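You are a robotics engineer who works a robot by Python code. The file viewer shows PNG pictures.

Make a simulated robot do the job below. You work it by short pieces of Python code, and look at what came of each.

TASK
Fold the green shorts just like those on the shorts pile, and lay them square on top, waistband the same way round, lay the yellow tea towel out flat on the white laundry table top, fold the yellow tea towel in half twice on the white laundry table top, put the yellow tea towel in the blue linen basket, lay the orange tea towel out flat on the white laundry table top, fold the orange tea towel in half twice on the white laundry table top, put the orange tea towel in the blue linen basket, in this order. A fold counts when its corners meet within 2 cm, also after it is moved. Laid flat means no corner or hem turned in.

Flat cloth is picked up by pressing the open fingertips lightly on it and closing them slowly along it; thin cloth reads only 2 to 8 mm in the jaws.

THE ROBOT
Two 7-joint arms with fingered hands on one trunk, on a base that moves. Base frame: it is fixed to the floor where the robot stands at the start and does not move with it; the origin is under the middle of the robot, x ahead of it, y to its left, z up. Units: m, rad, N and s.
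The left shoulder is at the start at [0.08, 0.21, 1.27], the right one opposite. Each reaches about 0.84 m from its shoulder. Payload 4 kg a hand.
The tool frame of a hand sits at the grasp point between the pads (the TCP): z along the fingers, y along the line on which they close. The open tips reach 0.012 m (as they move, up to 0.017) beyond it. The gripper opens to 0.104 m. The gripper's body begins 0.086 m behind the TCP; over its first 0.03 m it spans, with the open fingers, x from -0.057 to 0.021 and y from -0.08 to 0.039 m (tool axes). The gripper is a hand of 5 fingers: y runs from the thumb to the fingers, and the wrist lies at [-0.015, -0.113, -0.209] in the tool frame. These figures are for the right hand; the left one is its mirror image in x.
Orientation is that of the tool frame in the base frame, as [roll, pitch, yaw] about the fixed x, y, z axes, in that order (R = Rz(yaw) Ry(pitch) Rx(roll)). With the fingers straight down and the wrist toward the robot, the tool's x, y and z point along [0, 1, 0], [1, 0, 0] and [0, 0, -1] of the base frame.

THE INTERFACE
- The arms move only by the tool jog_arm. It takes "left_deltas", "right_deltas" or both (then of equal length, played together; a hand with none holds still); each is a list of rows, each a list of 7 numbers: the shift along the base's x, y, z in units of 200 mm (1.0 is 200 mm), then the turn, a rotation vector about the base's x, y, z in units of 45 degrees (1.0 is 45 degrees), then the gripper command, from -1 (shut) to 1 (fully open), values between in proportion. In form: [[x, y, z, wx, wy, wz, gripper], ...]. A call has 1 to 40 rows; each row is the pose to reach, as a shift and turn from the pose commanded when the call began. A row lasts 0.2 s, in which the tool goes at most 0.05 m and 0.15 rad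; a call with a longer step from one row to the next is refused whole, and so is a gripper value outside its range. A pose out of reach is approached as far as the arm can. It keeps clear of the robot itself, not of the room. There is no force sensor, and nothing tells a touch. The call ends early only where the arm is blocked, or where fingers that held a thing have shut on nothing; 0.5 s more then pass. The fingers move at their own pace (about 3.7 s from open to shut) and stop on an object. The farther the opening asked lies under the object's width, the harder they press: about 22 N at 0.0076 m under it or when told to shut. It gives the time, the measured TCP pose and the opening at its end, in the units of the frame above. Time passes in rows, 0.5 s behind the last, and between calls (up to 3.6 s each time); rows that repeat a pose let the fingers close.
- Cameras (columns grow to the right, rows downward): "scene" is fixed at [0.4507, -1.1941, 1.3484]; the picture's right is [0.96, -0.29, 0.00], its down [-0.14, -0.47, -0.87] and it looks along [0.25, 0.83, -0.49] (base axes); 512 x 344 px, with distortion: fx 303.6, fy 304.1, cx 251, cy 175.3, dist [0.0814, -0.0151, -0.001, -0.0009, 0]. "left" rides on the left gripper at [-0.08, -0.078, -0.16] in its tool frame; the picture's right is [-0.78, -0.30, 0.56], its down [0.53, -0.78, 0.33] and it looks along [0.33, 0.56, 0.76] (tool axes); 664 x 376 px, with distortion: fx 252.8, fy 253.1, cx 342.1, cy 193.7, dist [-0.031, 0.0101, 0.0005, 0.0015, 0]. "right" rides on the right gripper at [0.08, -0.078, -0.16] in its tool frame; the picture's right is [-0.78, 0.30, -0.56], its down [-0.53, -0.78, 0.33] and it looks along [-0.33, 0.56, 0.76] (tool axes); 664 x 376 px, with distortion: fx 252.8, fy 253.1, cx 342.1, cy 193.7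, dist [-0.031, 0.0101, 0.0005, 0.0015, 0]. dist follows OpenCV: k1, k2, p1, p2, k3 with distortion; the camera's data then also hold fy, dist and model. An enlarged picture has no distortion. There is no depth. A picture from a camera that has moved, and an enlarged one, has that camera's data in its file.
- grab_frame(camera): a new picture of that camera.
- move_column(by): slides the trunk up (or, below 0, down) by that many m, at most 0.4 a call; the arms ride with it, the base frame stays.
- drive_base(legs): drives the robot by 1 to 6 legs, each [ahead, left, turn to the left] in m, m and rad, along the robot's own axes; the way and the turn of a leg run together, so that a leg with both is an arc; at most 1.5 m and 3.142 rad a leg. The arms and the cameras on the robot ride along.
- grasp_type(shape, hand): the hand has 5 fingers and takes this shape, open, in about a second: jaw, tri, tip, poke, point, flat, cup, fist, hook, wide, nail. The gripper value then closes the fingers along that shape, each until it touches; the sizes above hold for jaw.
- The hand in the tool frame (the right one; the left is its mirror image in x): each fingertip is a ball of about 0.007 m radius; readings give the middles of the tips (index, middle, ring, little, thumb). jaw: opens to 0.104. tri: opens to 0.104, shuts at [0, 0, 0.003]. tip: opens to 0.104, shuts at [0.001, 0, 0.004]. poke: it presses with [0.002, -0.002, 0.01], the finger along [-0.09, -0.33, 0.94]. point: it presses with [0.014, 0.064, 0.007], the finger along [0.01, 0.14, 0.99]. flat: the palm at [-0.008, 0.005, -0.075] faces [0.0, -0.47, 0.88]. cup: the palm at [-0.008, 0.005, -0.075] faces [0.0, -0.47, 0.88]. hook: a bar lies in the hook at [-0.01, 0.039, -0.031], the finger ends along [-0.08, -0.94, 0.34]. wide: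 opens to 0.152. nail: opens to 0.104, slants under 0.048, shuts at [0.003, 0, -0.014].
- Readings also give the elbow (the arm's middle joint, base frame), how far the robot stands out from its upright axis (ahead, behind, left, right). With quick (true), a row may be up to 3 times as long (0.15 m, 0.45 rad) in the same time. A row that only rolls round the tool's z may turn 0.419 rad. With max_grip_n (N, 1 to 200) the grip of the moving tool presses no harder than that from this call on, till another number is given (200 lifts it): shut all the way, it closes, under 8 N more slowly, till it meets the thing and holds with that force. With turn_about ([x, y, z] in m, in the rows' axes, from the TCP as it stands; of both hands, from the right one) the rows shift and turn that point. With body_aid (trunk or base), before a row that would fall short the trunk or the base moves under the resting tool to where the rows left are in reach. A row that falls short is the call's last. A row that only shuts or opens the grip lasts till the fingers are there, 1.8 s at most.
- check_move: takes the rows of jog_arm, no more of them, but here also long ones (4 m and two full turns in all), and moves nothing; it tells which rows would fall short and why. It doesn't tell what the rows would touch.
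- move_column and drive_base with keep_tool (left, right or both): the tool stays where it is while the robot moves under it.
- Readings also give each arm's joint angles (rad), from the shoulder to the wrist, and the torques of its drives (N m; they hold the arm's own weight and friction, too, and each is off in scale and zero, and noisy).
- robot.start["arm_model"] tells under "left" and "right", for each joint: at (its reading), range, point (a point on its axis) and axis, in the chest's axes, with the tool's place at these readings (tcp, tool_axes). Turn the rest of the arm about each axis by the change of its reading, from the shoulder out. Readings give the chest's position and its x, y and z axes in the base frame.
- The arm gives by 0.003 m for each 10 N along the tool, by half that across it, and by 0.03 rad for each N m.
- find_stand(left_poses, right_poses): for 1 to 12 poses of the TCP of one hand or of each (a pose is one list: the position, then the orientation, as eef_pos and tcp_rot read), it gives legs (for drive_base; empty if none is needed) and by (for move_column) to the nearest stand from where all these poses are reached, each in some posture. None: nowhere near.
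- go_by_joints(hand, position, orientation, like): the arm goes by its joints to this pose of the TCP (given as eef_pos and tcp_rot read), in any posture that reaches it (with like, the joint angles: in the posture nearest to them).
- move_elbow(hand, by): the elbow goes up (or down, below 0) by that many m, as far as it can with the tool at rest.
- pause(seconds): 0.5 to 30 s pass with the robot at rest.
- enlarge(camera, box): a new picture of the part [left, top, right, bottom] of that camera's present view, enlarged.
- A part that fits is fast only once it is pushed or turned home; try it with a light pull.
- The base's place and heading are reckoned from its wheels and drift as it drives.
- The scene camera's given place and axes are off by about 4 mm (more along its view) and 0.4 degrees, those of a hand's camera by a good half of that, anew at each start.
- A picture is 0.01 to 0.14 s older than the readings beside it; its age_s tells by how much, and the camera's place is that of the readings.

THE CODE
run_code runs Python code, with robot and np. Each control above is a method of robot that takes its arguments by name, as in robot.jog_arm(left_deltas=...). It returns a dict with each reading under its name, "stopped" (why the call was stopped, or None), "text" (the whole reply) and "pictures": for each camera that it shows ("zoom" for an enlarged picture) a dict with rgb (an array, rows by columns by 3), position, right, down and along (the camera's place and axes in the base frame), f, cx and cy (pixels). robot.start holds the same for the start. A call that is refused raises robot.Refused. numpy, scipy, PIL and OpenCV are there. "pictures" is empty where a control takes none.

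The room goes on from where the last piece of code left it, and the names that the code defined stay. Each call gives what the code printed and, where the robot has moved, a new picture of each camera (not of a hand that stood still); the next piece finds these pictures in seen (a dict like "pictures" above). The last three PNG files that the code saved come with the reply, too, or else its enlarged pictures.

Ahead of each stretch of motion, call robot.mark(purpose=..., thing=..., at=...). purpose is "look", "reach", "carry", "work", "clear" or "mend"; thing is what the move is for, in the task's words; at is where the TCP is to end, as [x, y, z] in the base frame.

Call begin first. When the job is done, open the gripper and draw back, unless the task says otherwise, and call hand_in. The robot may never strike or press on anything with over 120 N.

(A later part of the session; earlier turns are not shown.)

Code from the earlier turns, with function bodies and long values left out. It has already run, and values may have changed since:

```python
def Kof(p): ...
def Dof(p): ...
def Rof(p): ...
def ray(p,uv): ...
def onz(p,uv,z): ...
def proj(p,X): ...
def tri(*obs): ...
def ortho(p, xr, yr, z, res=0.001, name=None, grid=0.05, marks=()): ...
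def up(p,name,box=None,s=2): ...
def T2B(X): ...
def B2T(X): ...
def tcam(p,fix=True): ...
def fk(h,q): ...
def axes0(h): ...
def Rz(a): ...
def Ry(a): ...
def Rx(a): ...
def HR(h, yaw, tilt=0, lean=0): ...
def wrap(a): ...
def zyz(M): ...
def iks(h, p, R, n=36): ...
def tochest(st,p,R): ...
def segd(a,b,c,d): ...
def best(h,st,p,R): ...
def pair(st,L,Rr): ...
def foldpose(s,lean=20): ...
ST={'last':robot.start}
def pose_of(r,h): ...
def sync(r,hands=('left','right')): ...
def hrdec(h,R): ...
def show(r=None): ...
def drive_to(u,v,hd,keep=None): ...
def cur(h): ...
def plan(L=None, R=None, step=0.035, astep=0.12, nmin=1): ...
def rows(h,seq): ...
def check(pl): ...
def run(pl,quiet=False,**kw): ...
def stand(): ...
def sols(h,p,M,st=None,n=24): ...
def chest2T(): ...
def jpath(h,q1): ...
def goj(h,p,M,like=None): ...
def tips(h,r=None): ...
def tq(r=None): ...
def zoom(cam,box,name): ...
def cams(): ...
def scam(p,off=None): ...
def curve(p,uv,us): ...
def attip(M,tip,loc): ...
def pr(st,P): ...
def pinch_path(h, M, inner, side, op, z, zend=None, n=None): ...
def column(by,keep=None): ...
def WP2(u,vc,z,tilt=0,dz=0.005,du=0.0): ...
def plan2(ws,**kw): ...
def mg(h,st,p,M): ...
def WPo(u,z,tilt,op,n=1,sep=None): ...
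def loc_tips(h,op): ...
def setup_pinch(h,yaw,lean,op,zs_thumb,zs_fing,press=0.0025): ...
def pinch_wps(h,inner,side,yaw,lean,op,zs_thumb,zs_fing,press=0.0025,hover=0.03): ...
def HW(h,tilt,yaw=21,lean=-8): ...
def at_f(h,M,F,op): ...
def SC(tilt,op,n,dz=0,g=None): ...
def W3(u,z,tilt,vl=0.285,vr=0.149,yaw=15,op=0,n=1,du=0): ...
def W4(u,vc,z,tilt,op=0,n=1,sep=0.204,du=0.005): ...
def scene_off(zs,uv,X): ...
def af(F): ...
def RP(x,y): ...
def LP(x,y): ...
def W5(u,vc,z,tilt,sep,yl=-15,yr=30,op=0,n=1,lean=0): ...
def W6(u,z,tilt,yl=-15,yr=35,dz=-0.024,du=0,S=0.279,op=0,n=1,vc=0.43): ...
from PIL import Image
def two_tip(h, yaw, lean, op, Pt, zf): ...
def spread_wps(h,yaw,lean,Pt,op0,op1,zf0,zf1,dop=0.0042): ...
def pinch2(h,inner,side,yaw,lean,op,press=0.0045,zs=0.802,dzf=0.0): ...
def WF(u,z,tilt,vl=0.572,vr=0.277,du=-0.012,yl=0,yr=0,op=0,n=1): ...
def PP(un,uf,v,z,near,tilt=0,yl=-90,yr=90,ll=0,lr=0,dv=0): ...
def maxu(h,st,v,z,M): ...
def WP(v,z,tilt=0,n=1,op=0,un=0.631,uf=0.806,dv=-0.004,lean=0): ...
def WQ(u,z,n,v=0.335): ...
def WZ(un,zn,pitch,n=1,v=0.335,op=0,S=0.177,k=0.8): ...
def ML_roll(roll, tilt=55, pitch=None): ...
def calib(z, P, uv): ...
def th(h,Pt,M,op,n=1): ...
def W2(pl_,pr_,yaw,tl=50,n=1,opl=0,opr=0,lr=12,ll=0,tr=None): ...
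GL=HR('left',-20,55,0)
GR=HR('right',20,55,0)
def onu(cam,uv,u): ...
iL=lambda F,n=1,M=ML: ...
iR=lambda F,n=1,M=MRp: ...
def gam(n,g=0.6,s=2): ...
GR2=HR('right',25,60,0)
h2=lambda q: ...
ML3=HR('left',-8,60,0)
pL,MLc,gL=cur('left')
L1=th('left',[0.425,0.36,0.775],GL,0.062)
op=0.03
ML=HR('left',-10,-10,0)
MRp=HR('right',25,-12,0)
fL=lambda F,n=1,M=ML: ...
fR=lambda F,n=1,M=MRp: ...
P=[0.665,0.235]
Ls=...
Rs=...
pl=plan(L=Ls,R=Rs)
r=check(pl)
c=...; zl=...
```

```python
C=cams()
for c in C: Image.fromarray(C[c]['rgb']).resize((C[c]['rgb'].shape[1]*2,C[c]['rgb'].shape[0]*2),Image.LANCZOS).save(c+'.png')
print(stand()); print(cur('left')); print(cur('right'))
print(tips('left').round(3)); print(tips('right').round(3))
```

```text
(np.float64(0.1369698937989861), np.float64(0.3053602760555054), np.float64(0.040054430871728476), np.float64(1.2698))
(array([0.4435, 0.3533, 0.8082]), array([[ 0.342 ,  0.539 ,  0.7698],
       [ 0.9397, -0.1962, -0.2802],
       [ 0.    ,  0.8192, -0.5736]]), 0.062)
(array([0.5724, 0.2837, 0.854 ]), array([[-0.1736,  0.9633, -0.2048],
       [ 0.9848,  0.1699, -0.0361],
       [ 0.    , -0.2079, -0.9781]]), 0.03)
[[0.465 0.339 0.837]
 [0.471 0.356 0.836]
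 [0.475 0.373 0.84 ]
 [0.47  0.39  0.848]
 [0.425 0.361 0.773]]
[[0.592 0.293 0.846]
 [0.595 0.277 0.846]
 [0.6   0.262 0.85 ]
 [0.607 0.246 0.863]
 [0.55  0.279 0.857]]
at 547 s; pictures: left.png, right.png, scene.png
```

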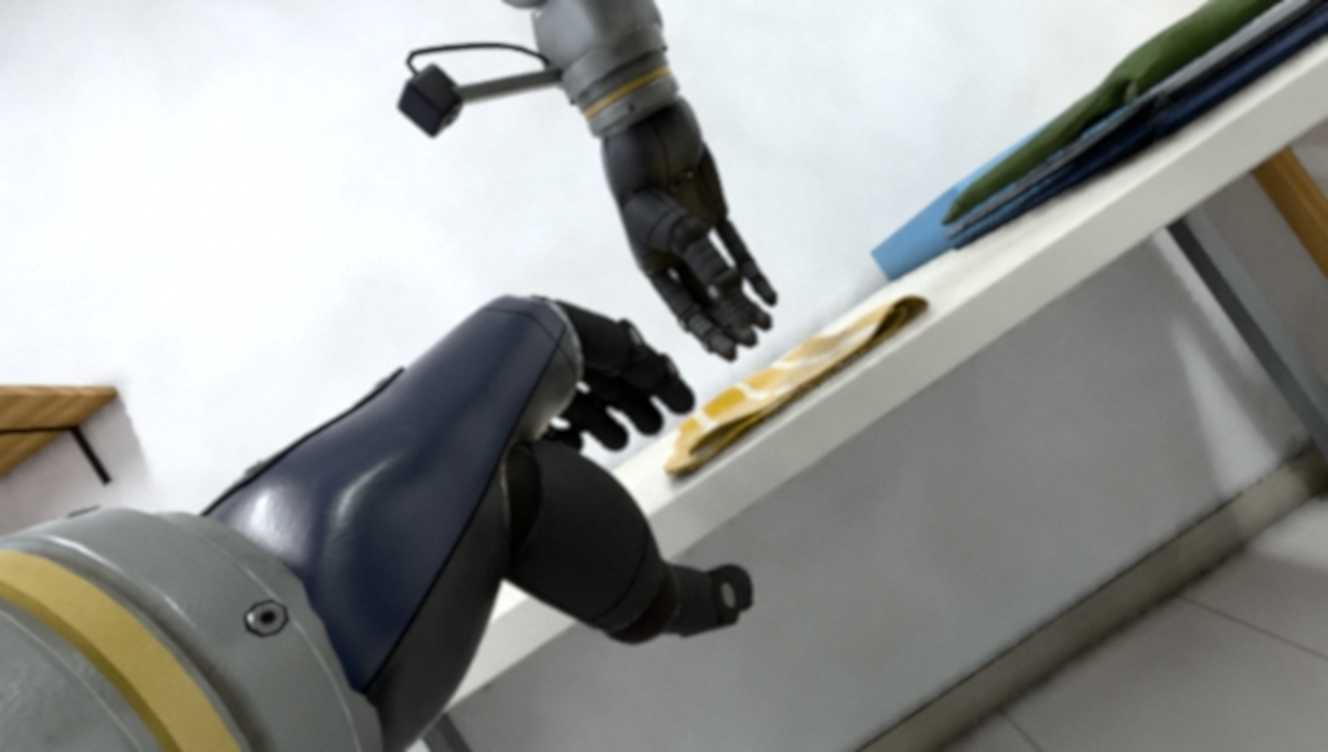

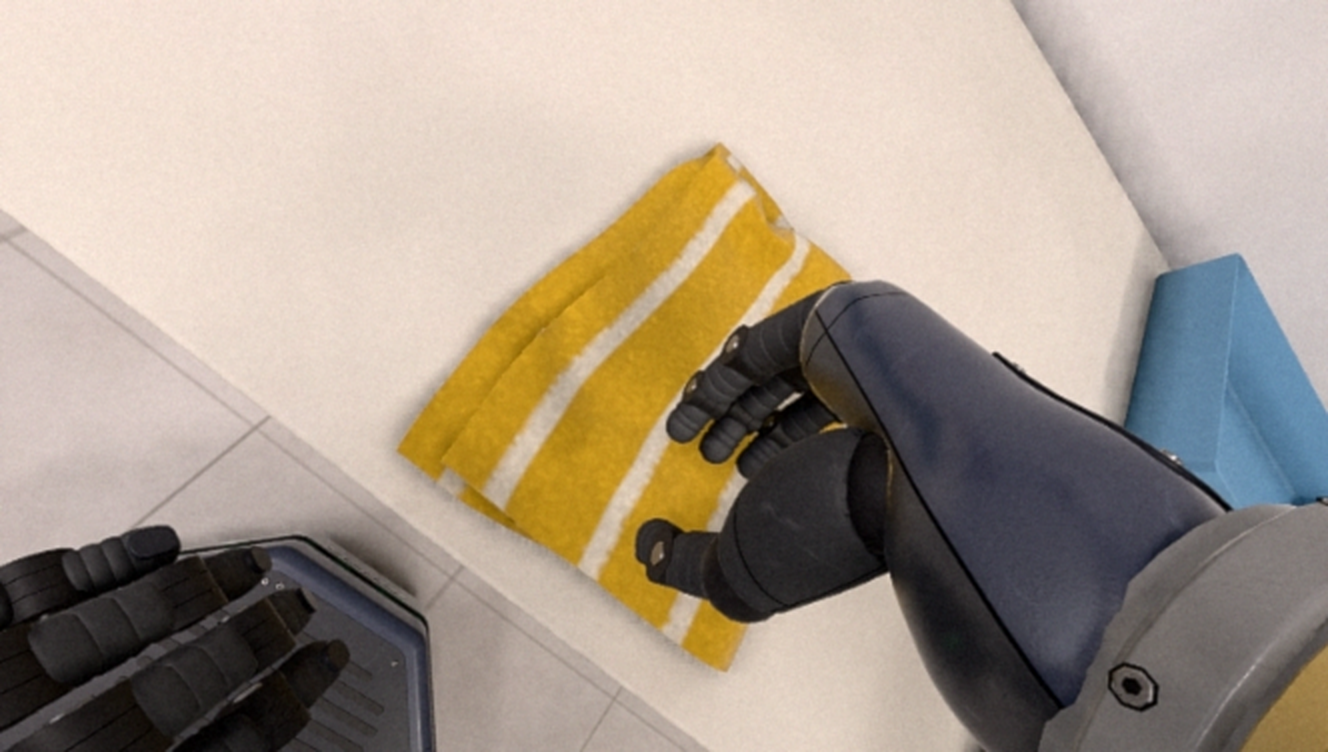

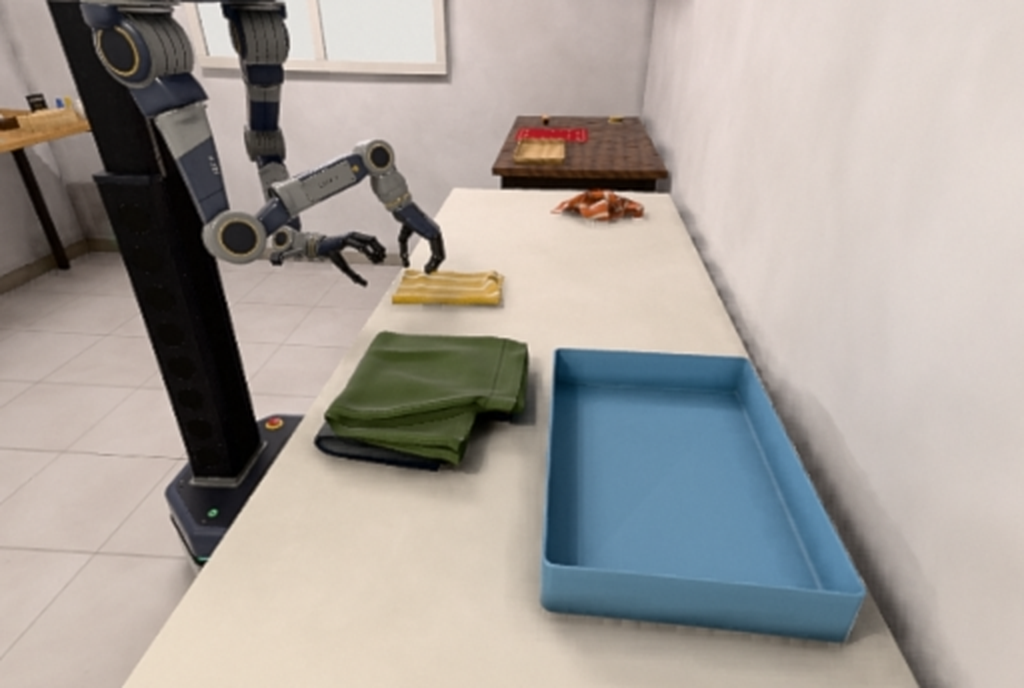

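```python
z=zoom('right',[170,50,470,350],'a.png')
ortho(z,(0.47,0.80),(0.14,0.42),0.807,res=0.0004,name='b.png',grid=0.02)
z2=zoom('left',[320,130,480,250],'c.png')
```

```text
at 547 s; pictures: a.png, b.png, c.png
```

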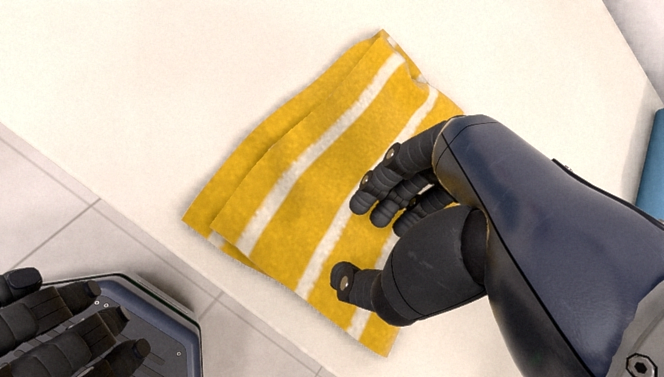

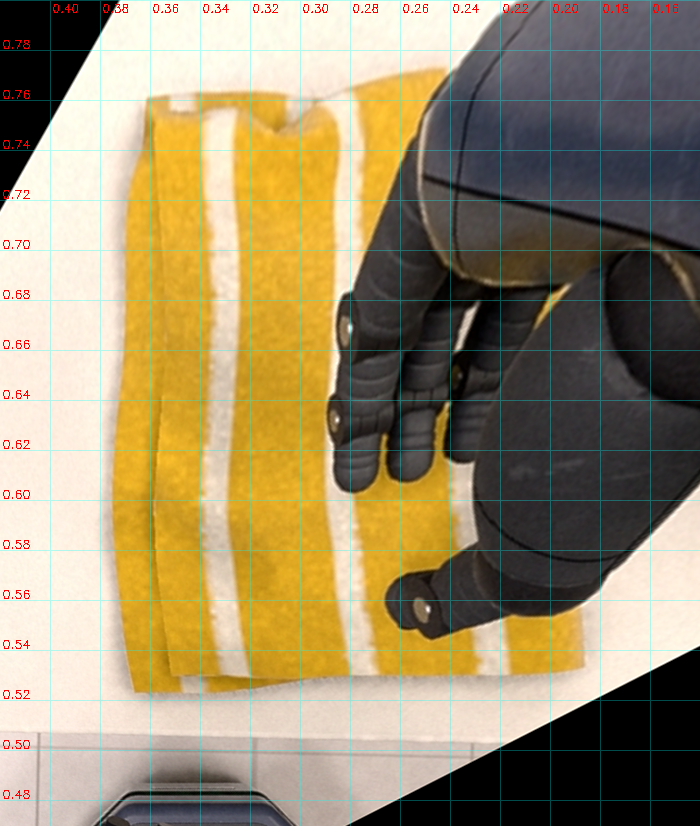

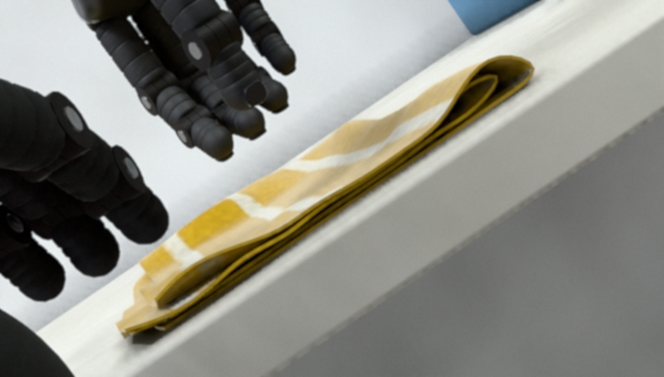

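```python
print(GR.round(3)); print(HR('right',20,55,0).round(3))
for cz in (1.12,1.17,1.22):
  for tl in (10,0,-10):
    st=(0.40,-0.40,0,cz)
    print(cz,tl,[ (mg('left',st,np.array([u,-0.40+0.063,z]),HW('left',tl)),mg('right',st,np.array([u,-0.40-0.063,z]),HW('right',tl))) for u,z in((0.83,1.09),(0.95,0.95),(1.055,0.86),(1.105,0.82))])
zs=zoom('scene',[250,160,450,330],'a.png')
```

```text
[[-0.342  0.539  0.77 ]
 [ 0.94   0.196  0.28 ]
 [ 0.     0.819 -0.574]]
[[-0.342  0.539  0.77 ]
 [ 0.94   0.196  0.28 ]
 [ 0.     0.819 -0.574]]
1.12 10 [(0.42, 0.42), (0.56, 0.56), (0.72, 0.72), (0.79, 0.79)]
1.12 0 [(0.39, 0.39), (0.53, 0.53), (0.69, 0.69), (0.67, 0.67)]
1.12 -10 [(0.36, 0.36), (0.51, 0.51), (0.67, 0.67), (0.32, 0.32)]
1.17 10 [(0.45, 0.45), (0.65, 0.65), (0.81, 0.81), (0.79, 0.79)]
1.17 0 [(0.49, 0.49), (0.62, 0.62), (0.78, 0.78), (0.57, 0.57)]
1.17 -10 [(0.47, 0.47), (0.6, 0.6), (0.75, 0.75), (0.17, 0.17)]
1.22 10 [(0.39, 0.39), (0.75, 0.75), (0.8, 0.8), (0.66, 0.66)]
1.22 0 [(0.53, 0.53), (0.71, 0.71), (0.85, 0.85), (0.42, 0.42)]
1.22 -10 [(0.57, 0.57), (0.69, 0.69), (0.69, 0.69), (None, None)]
at 547 s; pictures: a.png
```

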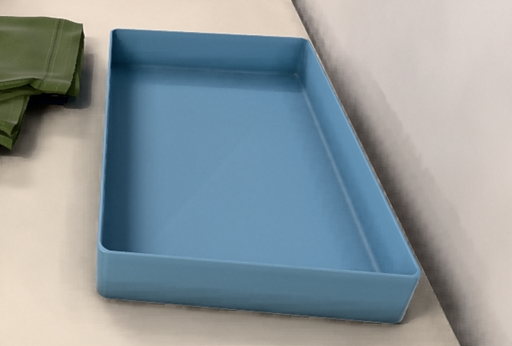

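```python
M=HR('right',6,-16,0)
a=at_f('right',M,(0.579,0.275,0.822),0.03); b=at_f('right',M,(0.579,0.275,0.8085),0.03); c=at_f('right',M,(0.523,0.275,0.8085),0.03)
robot.mark(purpose='reach',thing='yellow tea towel',at=T2B(c).tolist())
pl=plan(R=[(a,M,0.03,2),(b,M,0.03,2),(b,M,0.03,1),(c,M,0.03,6)])
r=check(pl)
if 'every row' in r['text']:
    run(pl)
    z=zoom('right',[170,50,470,350],'a.png')
    ortho(z,(0.44,0.77),(0.14,0.42),0.807,res=0.0004,name='b.png',grid=0.02)
    z2=zoom('left',[300,120,500,280],'c.png')
```

```text
11 rows: every row is in reach
right fingertips at the last pose, as now bent (base frame): [[0.593, 0.07, 0.81], [0.588, 0.054, 0.81], [0.585, 0.038, 0.813], [0.586, 0.021, 0.824], [0.55, 0.076, 0.823]]
t 549.7 stopped None base [0.1338 0.3024] 0.04 chest z 1.2698
left T [0.4432 0.3539 0.808 ] err mm [-0.3  0.6 -0.2] rot err 0.1 open 0.0628 q [-0.932, -0.543, -0.112, 1.365, -2.325, -1.021, 2.531] elbow [0.1133 0.6541 1.023 ]
right T [0.5017 0.2829 0.8202] err mm [ 0.1 -0.4  1.3] rot err 0.1 open 0.0292 q [0.229, 0.108, -0.913, 1.717, -0.117, -1.478, 0.583] elbow [0.2322 0.0745 0.97  ]
at 550 s; pictures: scene, right, a.png, b.png, c.png
```

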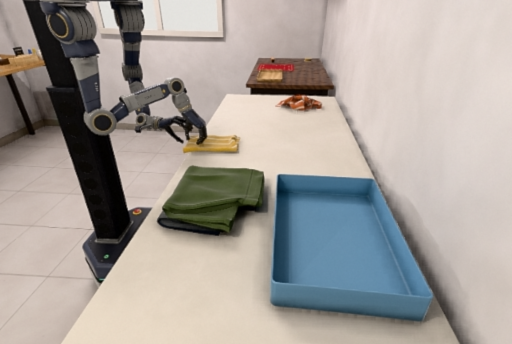

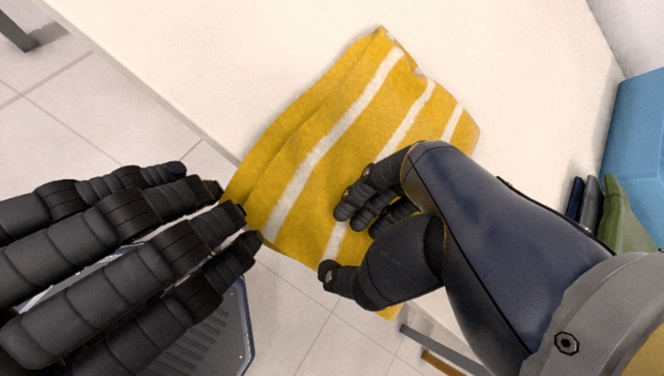

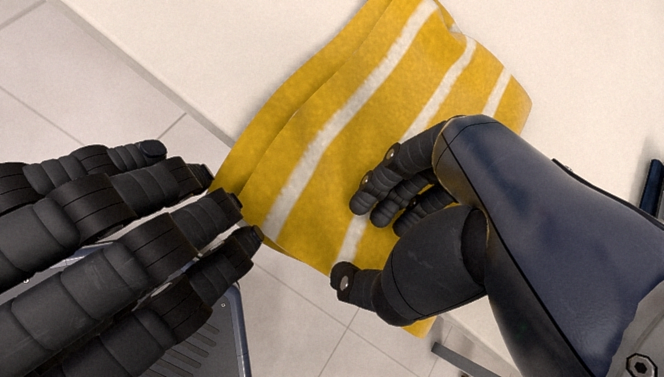

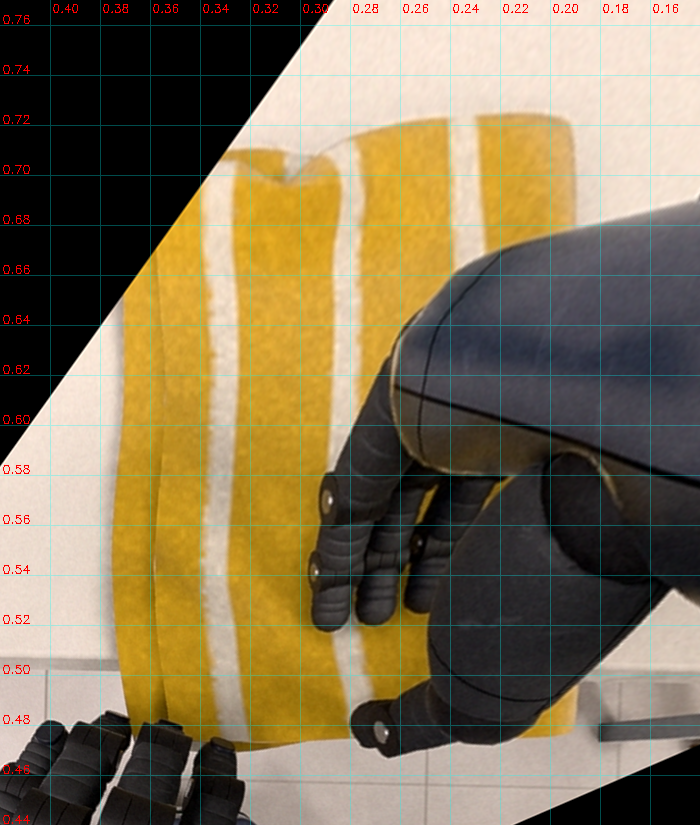

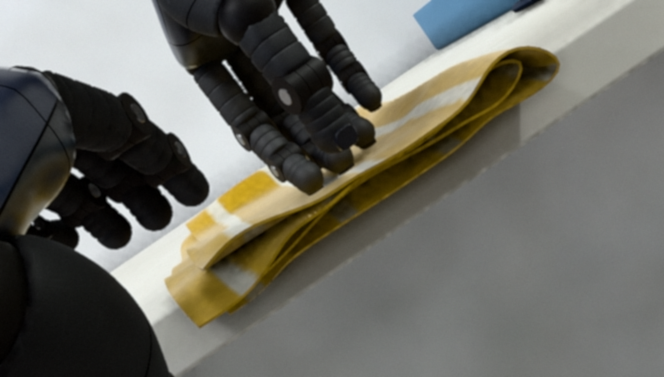

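```python
z2=zoom('left',[335,195,425,246],'a.png'); gam('a.png')
print(onu(z2,(330,200),0.474))
for v in (0.37,0.36,0.35,0.34,0.33):
    print(v,[(proj(z2,[0.476,v,zz])[0]*2).round() for zz in (0.81,0.80,0.79)])
```

```text
[0.474  0.3233 0.8004]
0.37 [array([-75., 698.]), array([ 18., 836.]), array([111., 974.])]
0.36 [array([ 63., 605.]), array([156., 743.]), array([249., 881.])]
0.35 [array([200., 512.]), array([293., 650.]), array([386., 788.])]
0.34 [array([337., 419.]), array([430., 557.]), array([523., 695.])]
0.33 [array([474., 326.]), array([567., 464.]), array([661., 602.])]
at 550 s; pictures: a.png
```

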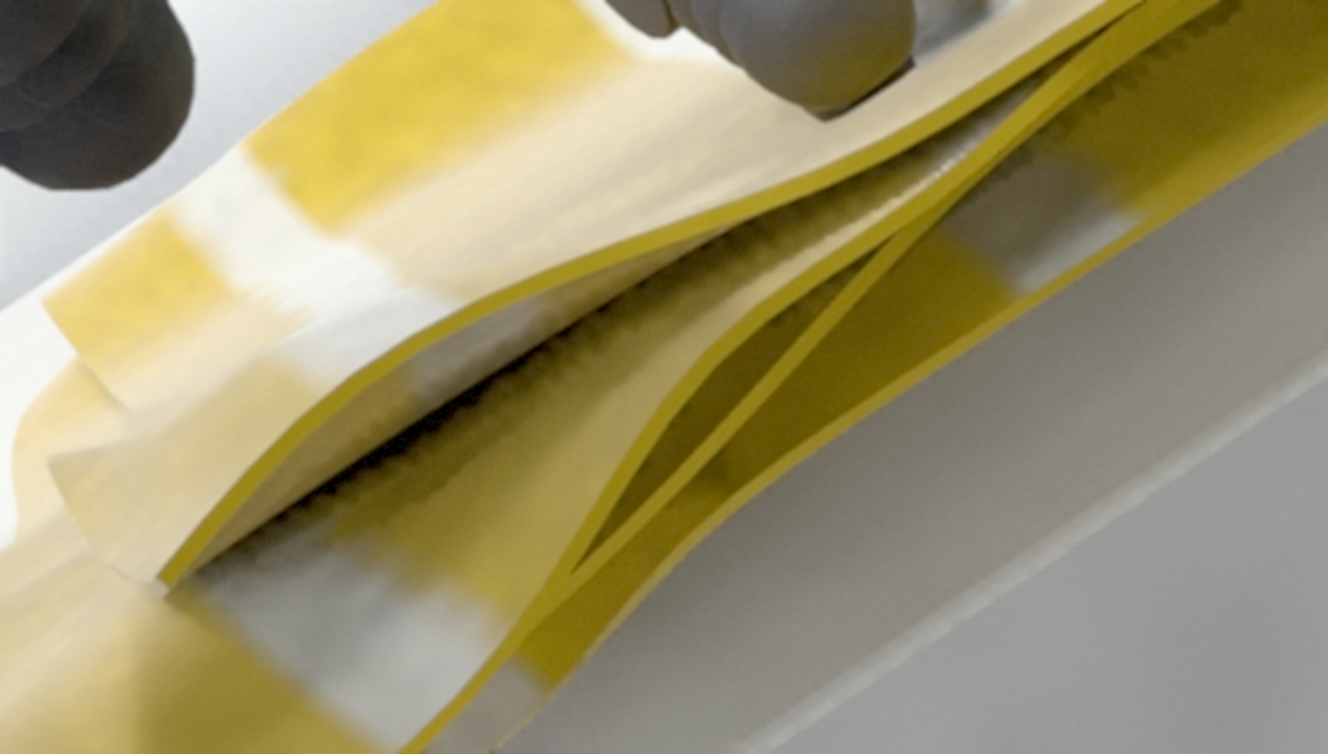

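```python
z2=zoom('left',[330,215,420,266],'a.png'); gam('a.png')
for v in (0.37,0.36,0.35,0.34,0.33):
    print(v,[(proj(z2,[0.478,v,zz])[0]*2).round() for zz in (0.81,0.80,0.79,0.78)])
```

```text
0.37 [array([  1., 398.]), array([ 93., 535.]), array([185., 672.]), array([277., 809.])]
0.36 [array([137., 306.]), array([229., 442.]), array([321., 579.]), array([413., 716.])]
0.35 [array([273., 213.]), array([365., 350.]), array([457., 487.]), array([550., 624.])]
0.34 [array([409., 121.]), array([501., 258.]), array([593., 395.]), array([686., 532.])]
0.33 [array([545.,  29.]), array([637., 166.]), array([729., 302.]), array([822., 439.])]
at 550 s; pictures: a.png
```

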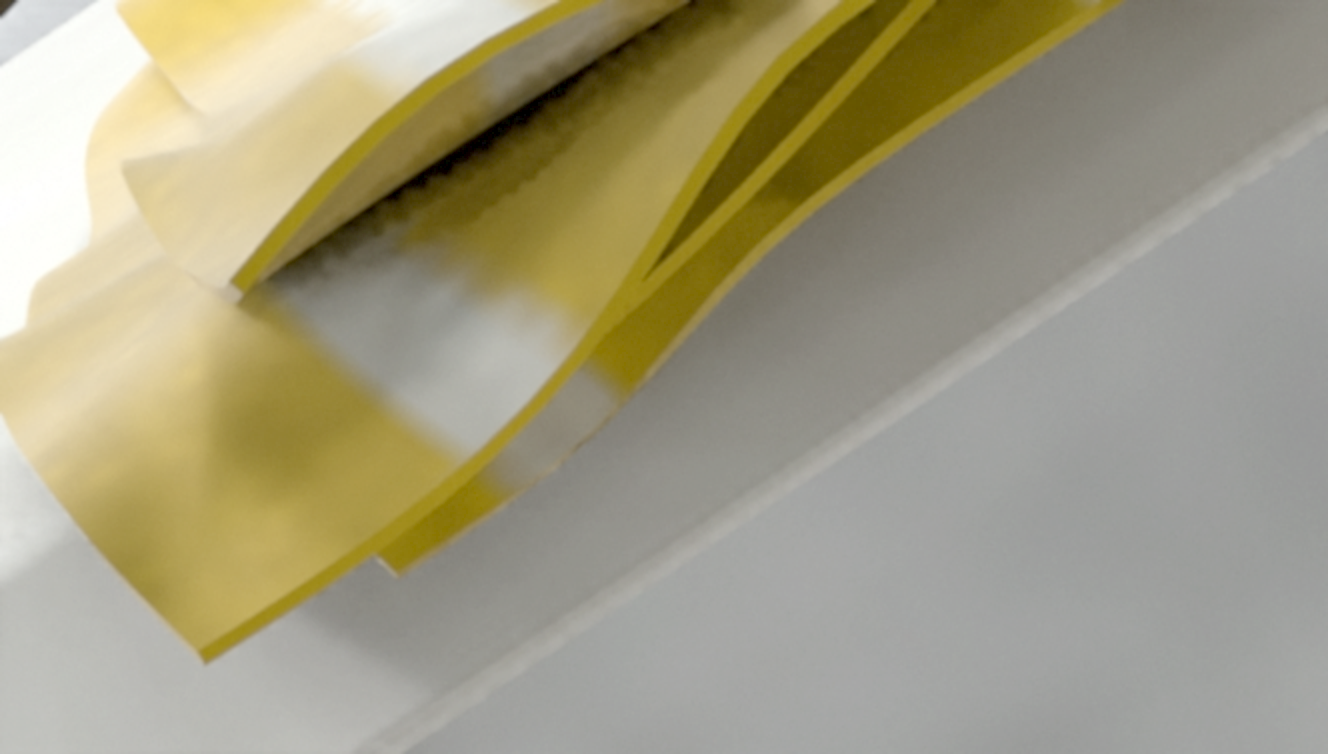

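```python
vl,vr=0.338,0.212
pR=cur('right')[0]
R=[(pR+[0,-0.002,0.022],HR('right',5,-12,0),0.034,2),
   ((0.462,0.235,0.852),HR('right',5,12,0),0.05),
   ((0.440,0.215,0.828),HR('right',5,36,0),0.062),
   th('right',(0.445,vr-0.004,0.778),GR,0.062),
   th('right',(0.489,vr,0.778),GR,0.062,3)]
pL=cur('left')
L=[(pL[0],GL,0.062),(pL[0],GL,0.062),(pL[0],GL,0.062),th('left',(0.445,vl+0.008,0.768),GL,0.062),th('left',(0.489,vl,0.768),GL,0.062,3)]
pl=plan(L=L,R=R,astep=0.14)
# thumb/finger track of right hand
for p,M,g in pl['right']:
    t=p+loc_tips('right',g)@M.T; print(t[3].round(3),t[1].round(3))
r=check(pl)
```

```text
[0.478 0.28  0.833] [0.524 0.274 0.82 ]
[0.477 0.279 0.843] [0.525 0.273 0.832]
[0.461 0.263 0.844] [0.516 0.258 0.838]
[0.446 0.248 0.843] [0.506 0.243 0.846]
[0.431 0.232 0.842] [0.495 0.227 0.854]
[0.423 0.226 0.829] [0.489 0.221 0.852]
[0.417 0.219 0.816] [0.482 0.214 0.849]
[0.411 0.212 0.803] [0.475 0.207 0.847]
[0.419 0.211 0.796] [0.479 0.209 0.846]
[0.427 0.21  0.79 ] [0.483 0.211 0.844]
[0.436 0.209 0.784] [0.488 0.212 0.842]
[0.445 0.208 0.778] [0.491 0.214 0.84 ]
[0.46  0.209 0.778] [0.506 0.215 0.84 ]
[0.474 0.211 0.778] [0.521 0.216 0.84 ]
[0.489 0.212 0.778] [0.535 0.218 0.84 ]
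15 rows: every row is in reach
left fingertips at the last pose, as now bent (base frame): [[0.61, 0.091, 0.83], [0.621, 0.103, 0.83], [0.63, 0.118, 0.832], [0.633, 0.134, 0.841], [0.581, 0.126, 0.768]]
right fingertips at the last pose, as now bent (base frame): [[0.569, 0.013, 0.828], [0.568, -0.004, 0.828], [0.564, -0.02, 0.831], [0.555, -0.035, 0.839], [0.542, 0.008, 0.791]]
at 550 s; pictures: scene
```

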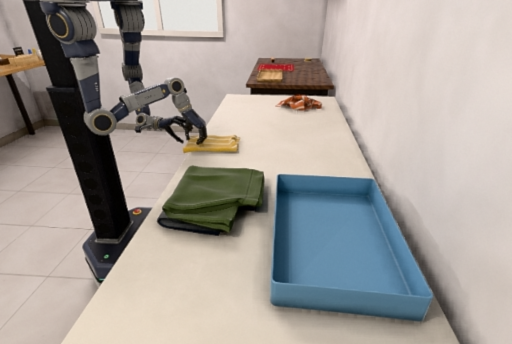

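```python
robot.mark(purpose='reach',thing='yellow tea towel',at=T2B(pl['right'][-1][0]).tolist())
run(pl)
z=zoom('left',[280,150,480,330],'a.png'); gam('a.png')
z2=zoom('right',[184,150,384,330],'b.png'); gam('b.png')
```

```text
t 553.9 stopped None base [0.1338 0.3024] 0.04 chest z 1.2705
left T [0.5076 0.331  0.8015] err mm [ 0.  -0.2  0.3] rot err 0.1 open 0.0628 q [-0.979, -0.384, 0.047, 1.279, -2.349, -0.885, 2.567] elbow [0.1402 0.6231 1.    ]
right T [0.5076 0.2187 0.8121] err mm [ 0.  -0.1  0.9] rot err 0.3 open 0.0626 q [0.016, -0.517, -0.11, 1.375, -0.389, 0.768, 0.236] elbow [0.0507 0.0946 1.019 ]
at 554 s; pictures: scene, right, left, a.png, b.png
```

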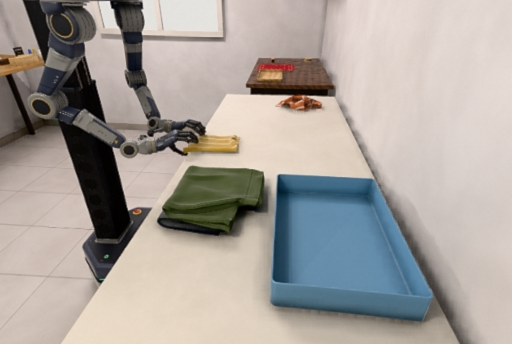

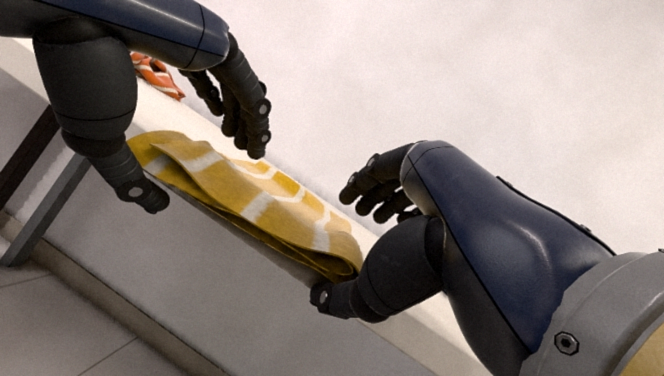

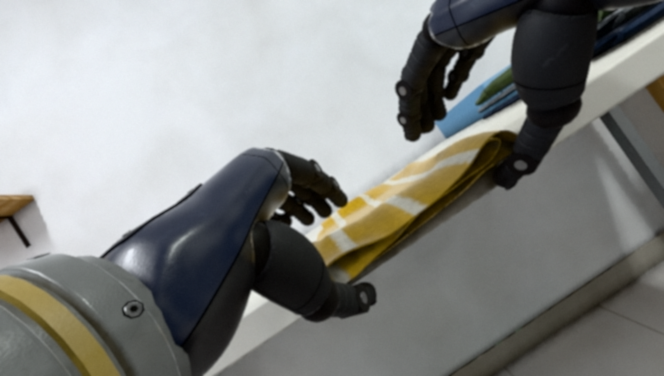

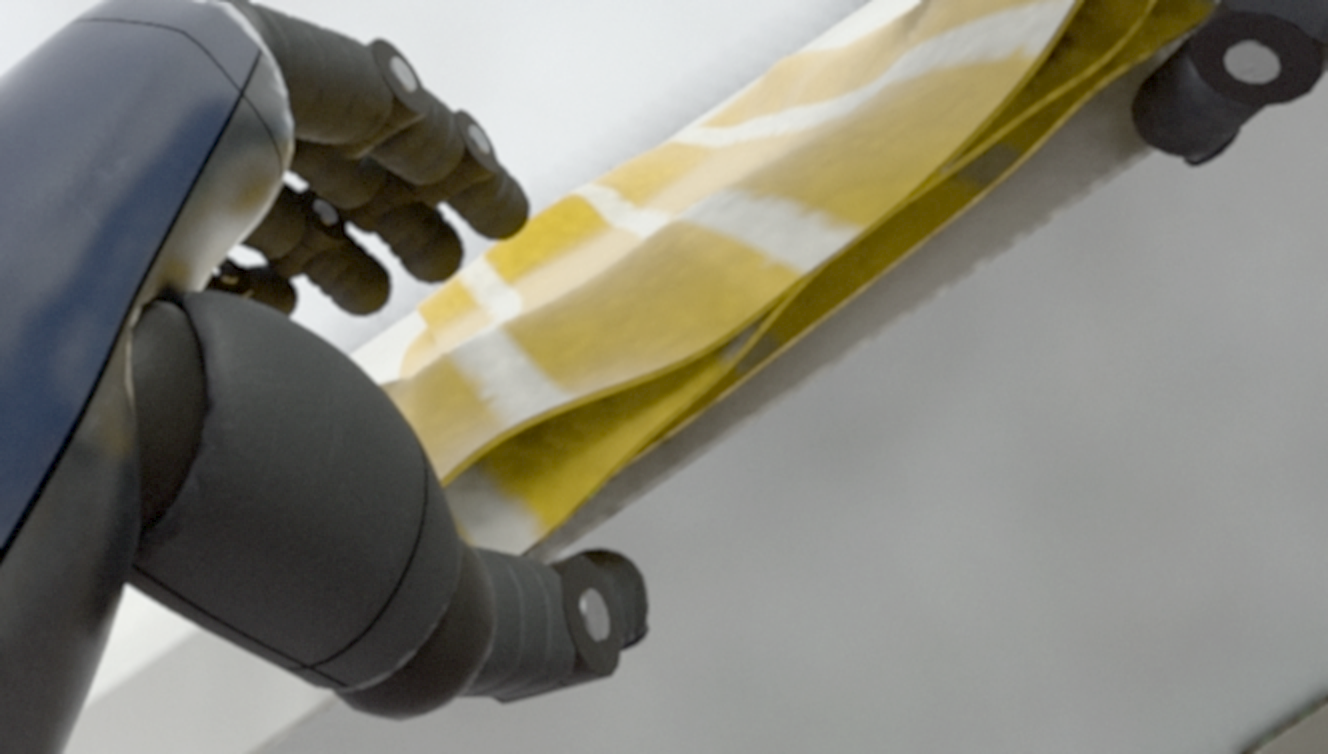

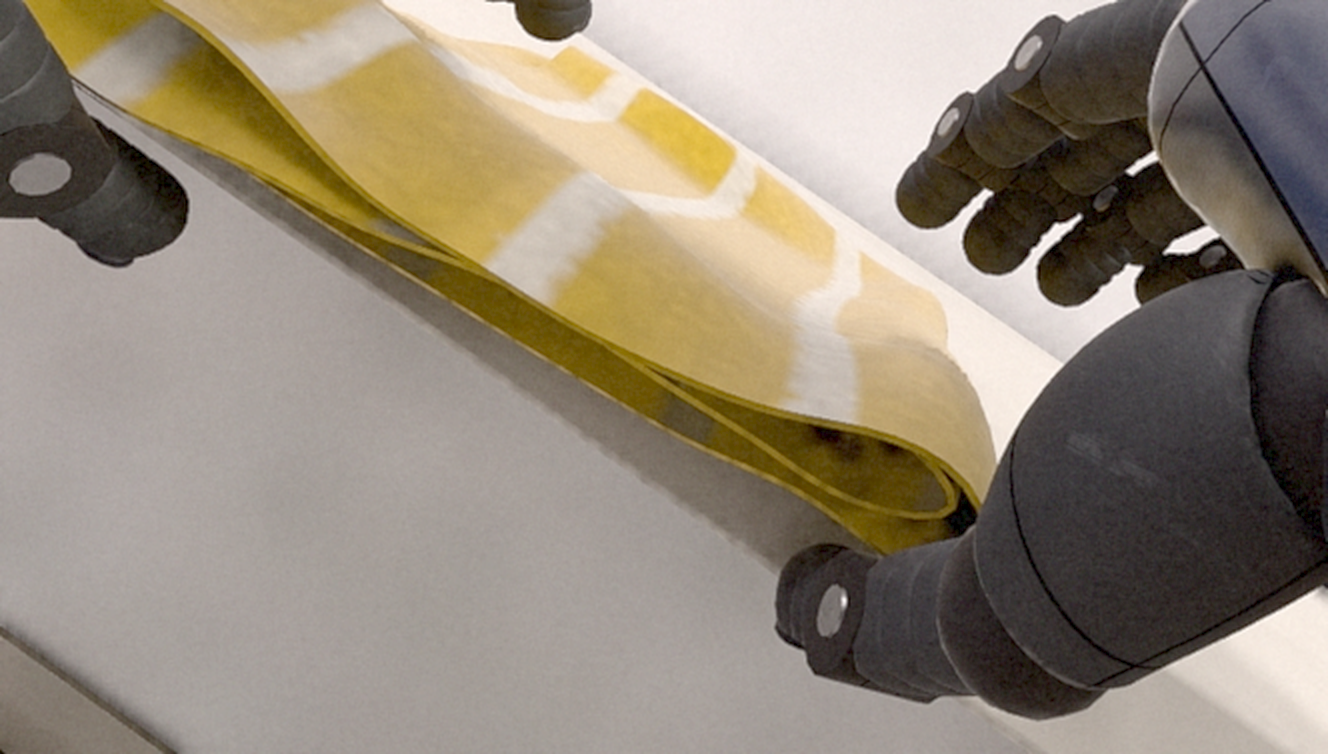

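```python
print(tri((z,h2((545,535))),(z2,h2((130,105)))))
print(tri((z,h2((570,402))),(z2,h2((275,118)))))
print(tips('left').round(4))
z3=zoom('right',[120,120,240,230],'a.png'); gam('a.png')
```

```text
(array([0.4706, 0.339 , 0.786 ]), [0.0005, 0.0005])
(array([0.4798, 0.3252, 0.7963]), [0.0016, 0.0016])
[[0.5288 0.3162 0.8301]
 [0.5353 0.3332 0.8297]
 [0.5388 0.3499 0.833 ]
 [0.5338 0.367  0.8411]
 [0.4893 0.3382 0.7668]]
at 554 s; pictures: a.png
```

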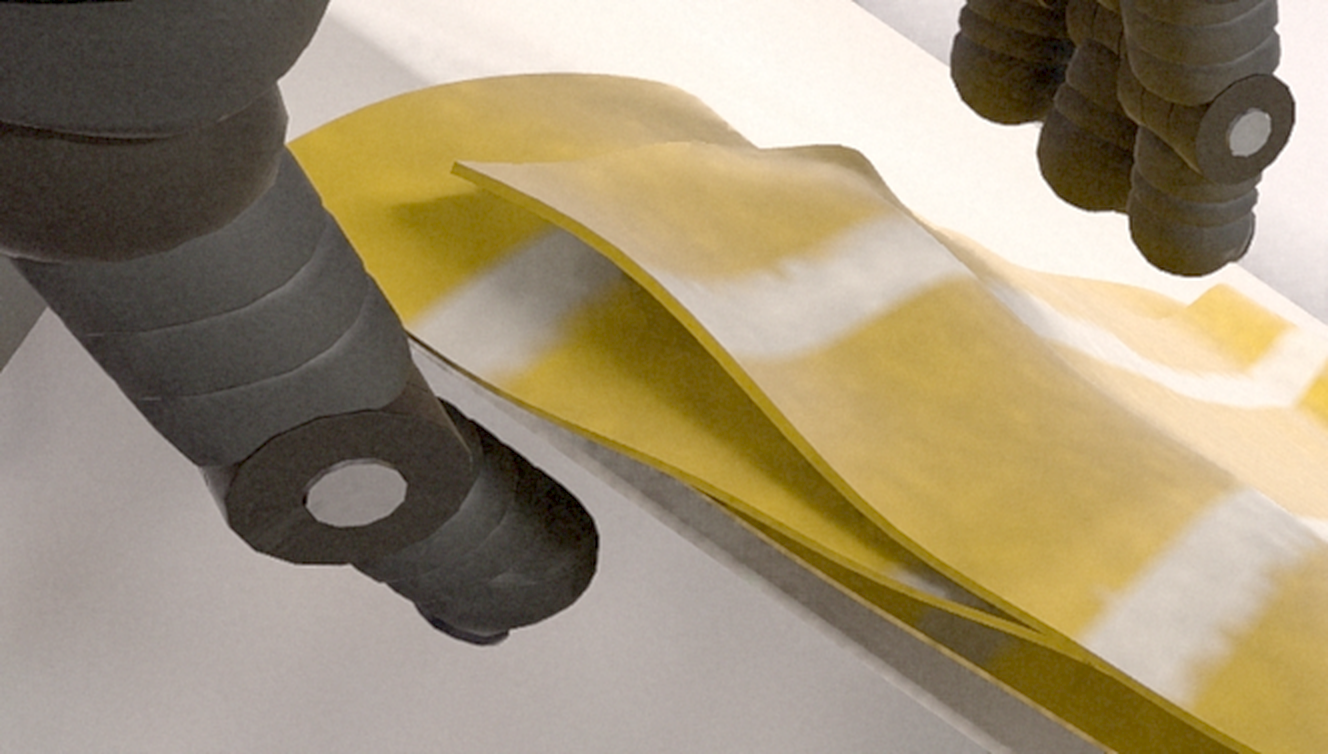

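```python
L=[th('left',(0.489,vl,0.800),GL,0.030,7),th('left',(0.489,vl,0.805),GL,0.012,4),th('left',(0.489,vl,0.805),GL,0.0,1)]
R=[th('right',(0.489,vr,0.800),GR,0.030,7),th('right',(0.489,vr,0.805),GR,0.012,4),th('right',(0.489,vr,0.805),GR,0.0,1)]
L[2]=(L[1][0],GL,0.0,1); R[2]=(R[1][0],GR,0.0,1)
L.append((L[1][0],GL,0.0,3)); R.append((R[1][0],GR,0.0,3))
pl=plan(L=L,R=R)
robot.mark(purpose='reach',thing='yellow tea towel',at=T2B(pl['left'][-1][0]).tolist())
run(pl,max_grip_n=8)
z=zoom('left',[280,130,520,330],'a.png'); gam('a.png')
z2=zoom('right',[144,130,384,330],'b.png'); gam('b.png')
```

```text
t 558.4 stopped None base [0.1338 0.3024] 0.04 chest z 1.2702
left T [0.4934 0.3368 0.8179] err mm [-0.7  0.7  0.2] rot err 0.2 open 0.0 q [-0.934, -0.45, -0.002, 1.375, -2.34, -0.873, 2.531] elbow [0.1262 0.6335 1.009 ]
right T [0.4936 0.2134 0.8186] err mm [-0.5 -0.4  0.9] rot err 0.4 open 0.006 q [0.002, -0.567, -0.087, 1.419, -0.394, 0.778, 0.244] elbow [0.0375 0.0924 1.028 ]
at 559 s; pictures: scene, right, left, a.png, b.png
```

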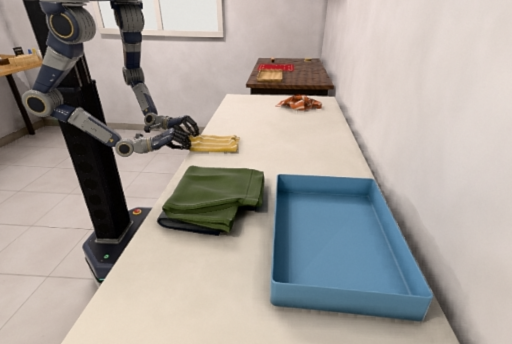

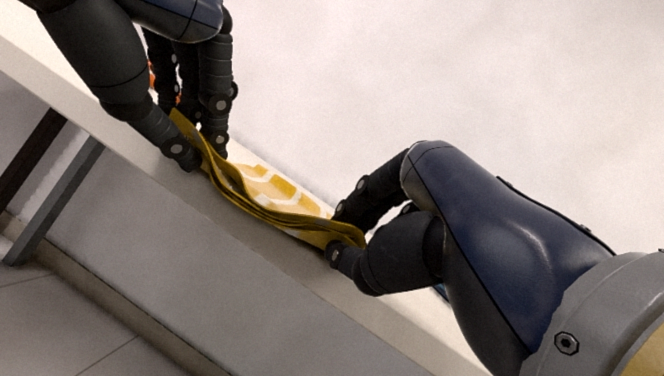

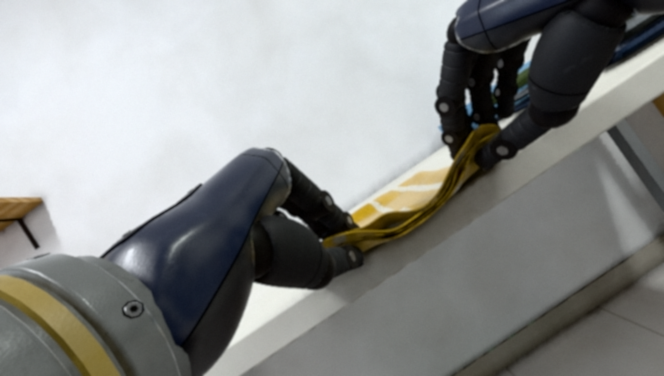

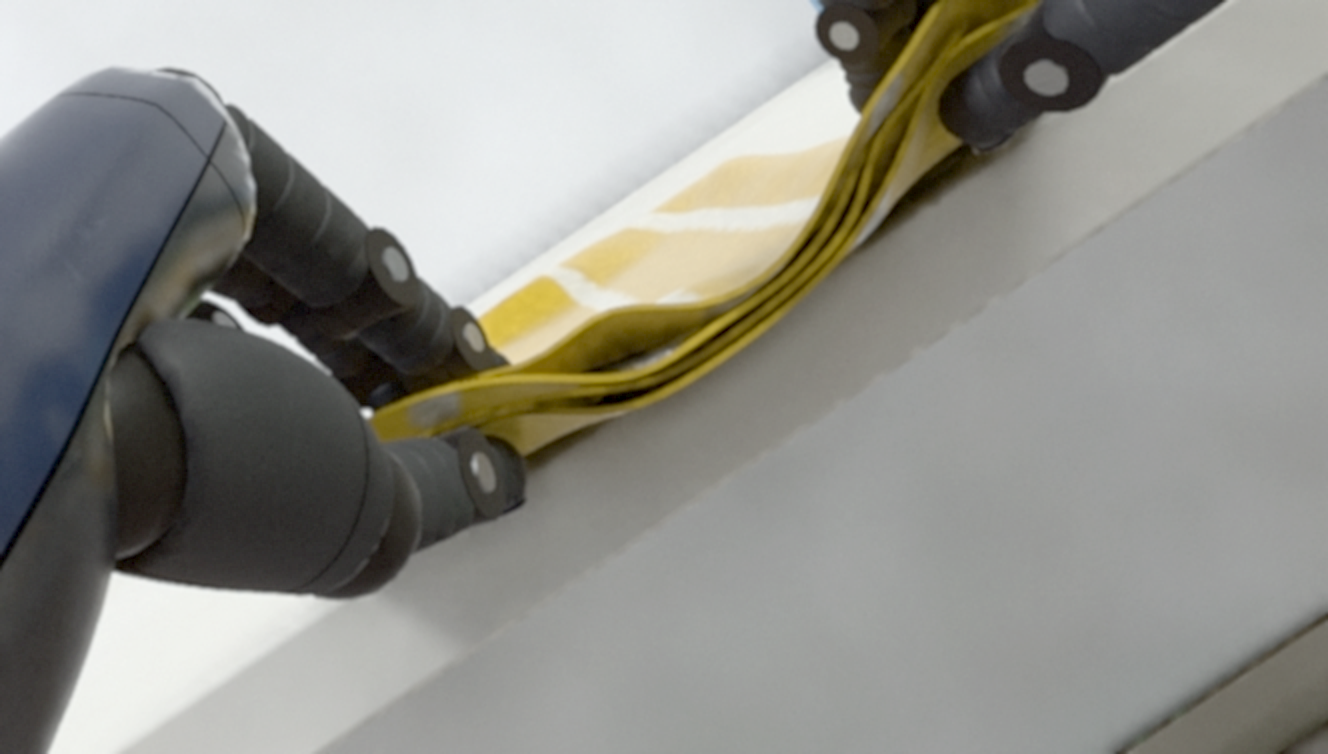

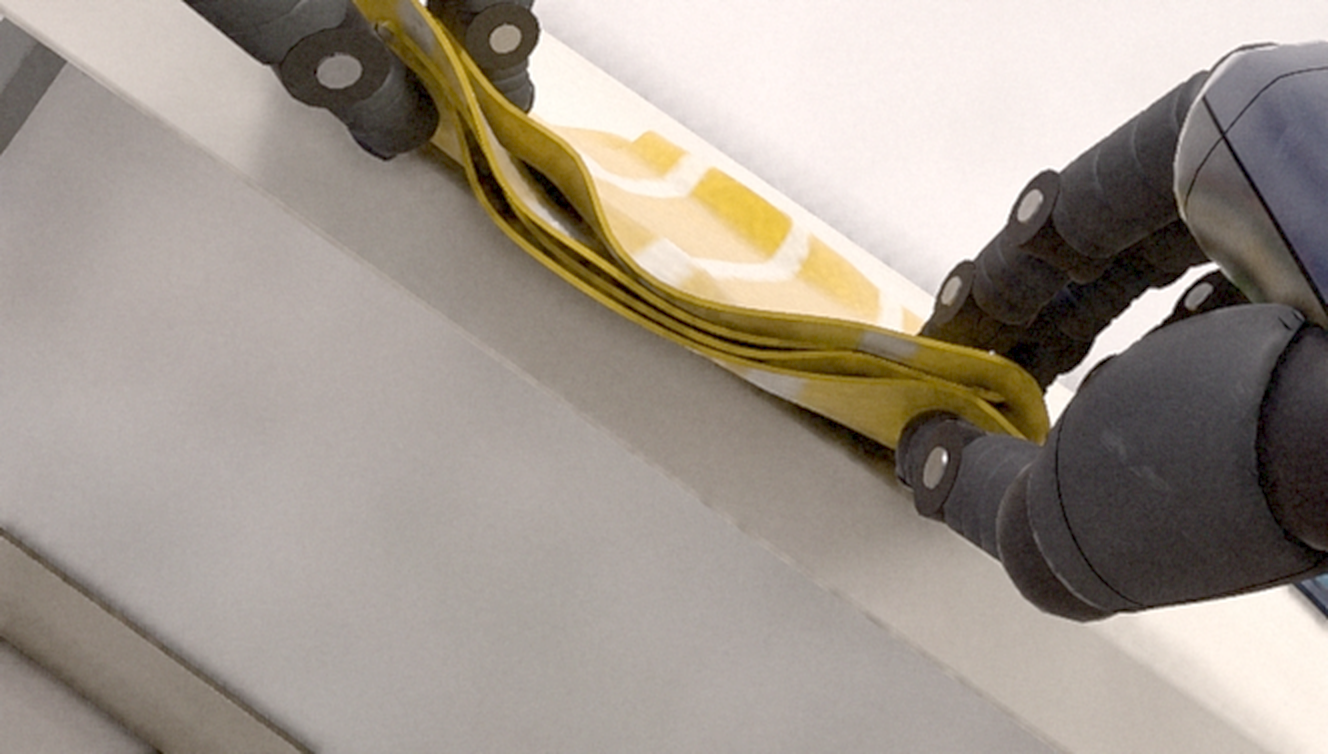

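```python
z3=zoom('right',[140,95,260,195],'a.png'); gam('a.png')
print(tips('left').round(4)); print(tips('right').round(4))
print(ST['last']['text'][:1500])
```

```text
[[0.4974 0.3276 0.8189]
 [0.5044 0.344  0.8186]
 [0.5024 0.3633 0.8171]
 [0.499  0.3808 0.8254]
 [0.49   0.3373 0.8065]]
[[0.4984 0.2234 0.8232]
 [0.5058 0.2065 0.825 ]
 [0.505  0.1872 0.8214]
 [0.5013 0.1716 0.8296]
 [0.4901 0.2135 0.811 ]]
time: 558.4
left_eef_pos: [0.5847, 0.1224, 0.8179]
left_tcp_rot: [2.178, 0.001, 0.829]
left_opening: 0.0
left_shape: jaw
left_fingertips: [[-0.0073, 0.0048, 0.0052], [0.0105, 0.0051, 0.0061], [0.028, -0.0009, 0.0], [0.0432, 0.0006, -0.0123], [-0.0007, -0.0113, 0.0038]]
left_joint angles: [-0.934, -0.45, -0.002, 1.375, -2.34, -0.873, 2.531]
left_joint torques: [0.42, 0.05, 0.27, 5.3, -0.63, -1.12, 0.03]
left_elbow: [0.359, 0.537, 1.009]
right_eef_pos: [0.5377, 0.0083, 0.8186]
right_tcp_rot: [2.183, 0.005, 1.523]
right_opening: 0.006
right_shape: jaw
right_fingertips: [[0.0077, 0.0083, 0.0038], [-0.0107, 0.0104, 0.0038], [-0.0286, 0.0033, 0.0], [-0.042, 0.0049, -0.0118], [0.0013, -0.0081, 0.0017]]
right_joint angles: [0.002, -0.567, -0.087, 1.419, -0.394, 0.778, 0.244]
right_joint torques: [-0.1, -2.11, -0.3, 5.97, 0.24, 1.32, -0.02]
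right_elbow: [0.07, 0.071, 1.028]
left joints allow a turn about the tool's z of: [1.571, -1.745]
right joints allow a turn about the tool's z of: [0.698, -2.967]
trunk travel left (down, up): [-0.645, 0.195]
robot x, y, heading: [0.2394, 0.2282, -0.392]
stands out: [0.38, 0.27, 0.41, 0.28]
chest position: [0.242, 0.2296, 1.2702]
chest axes: [[0.9247, -0.3806, -0.0005], [0.3806, 0.9247, -0.0001], [0.0005, 0.0, 1.0]]
at 559 s; pictures: a.png
```

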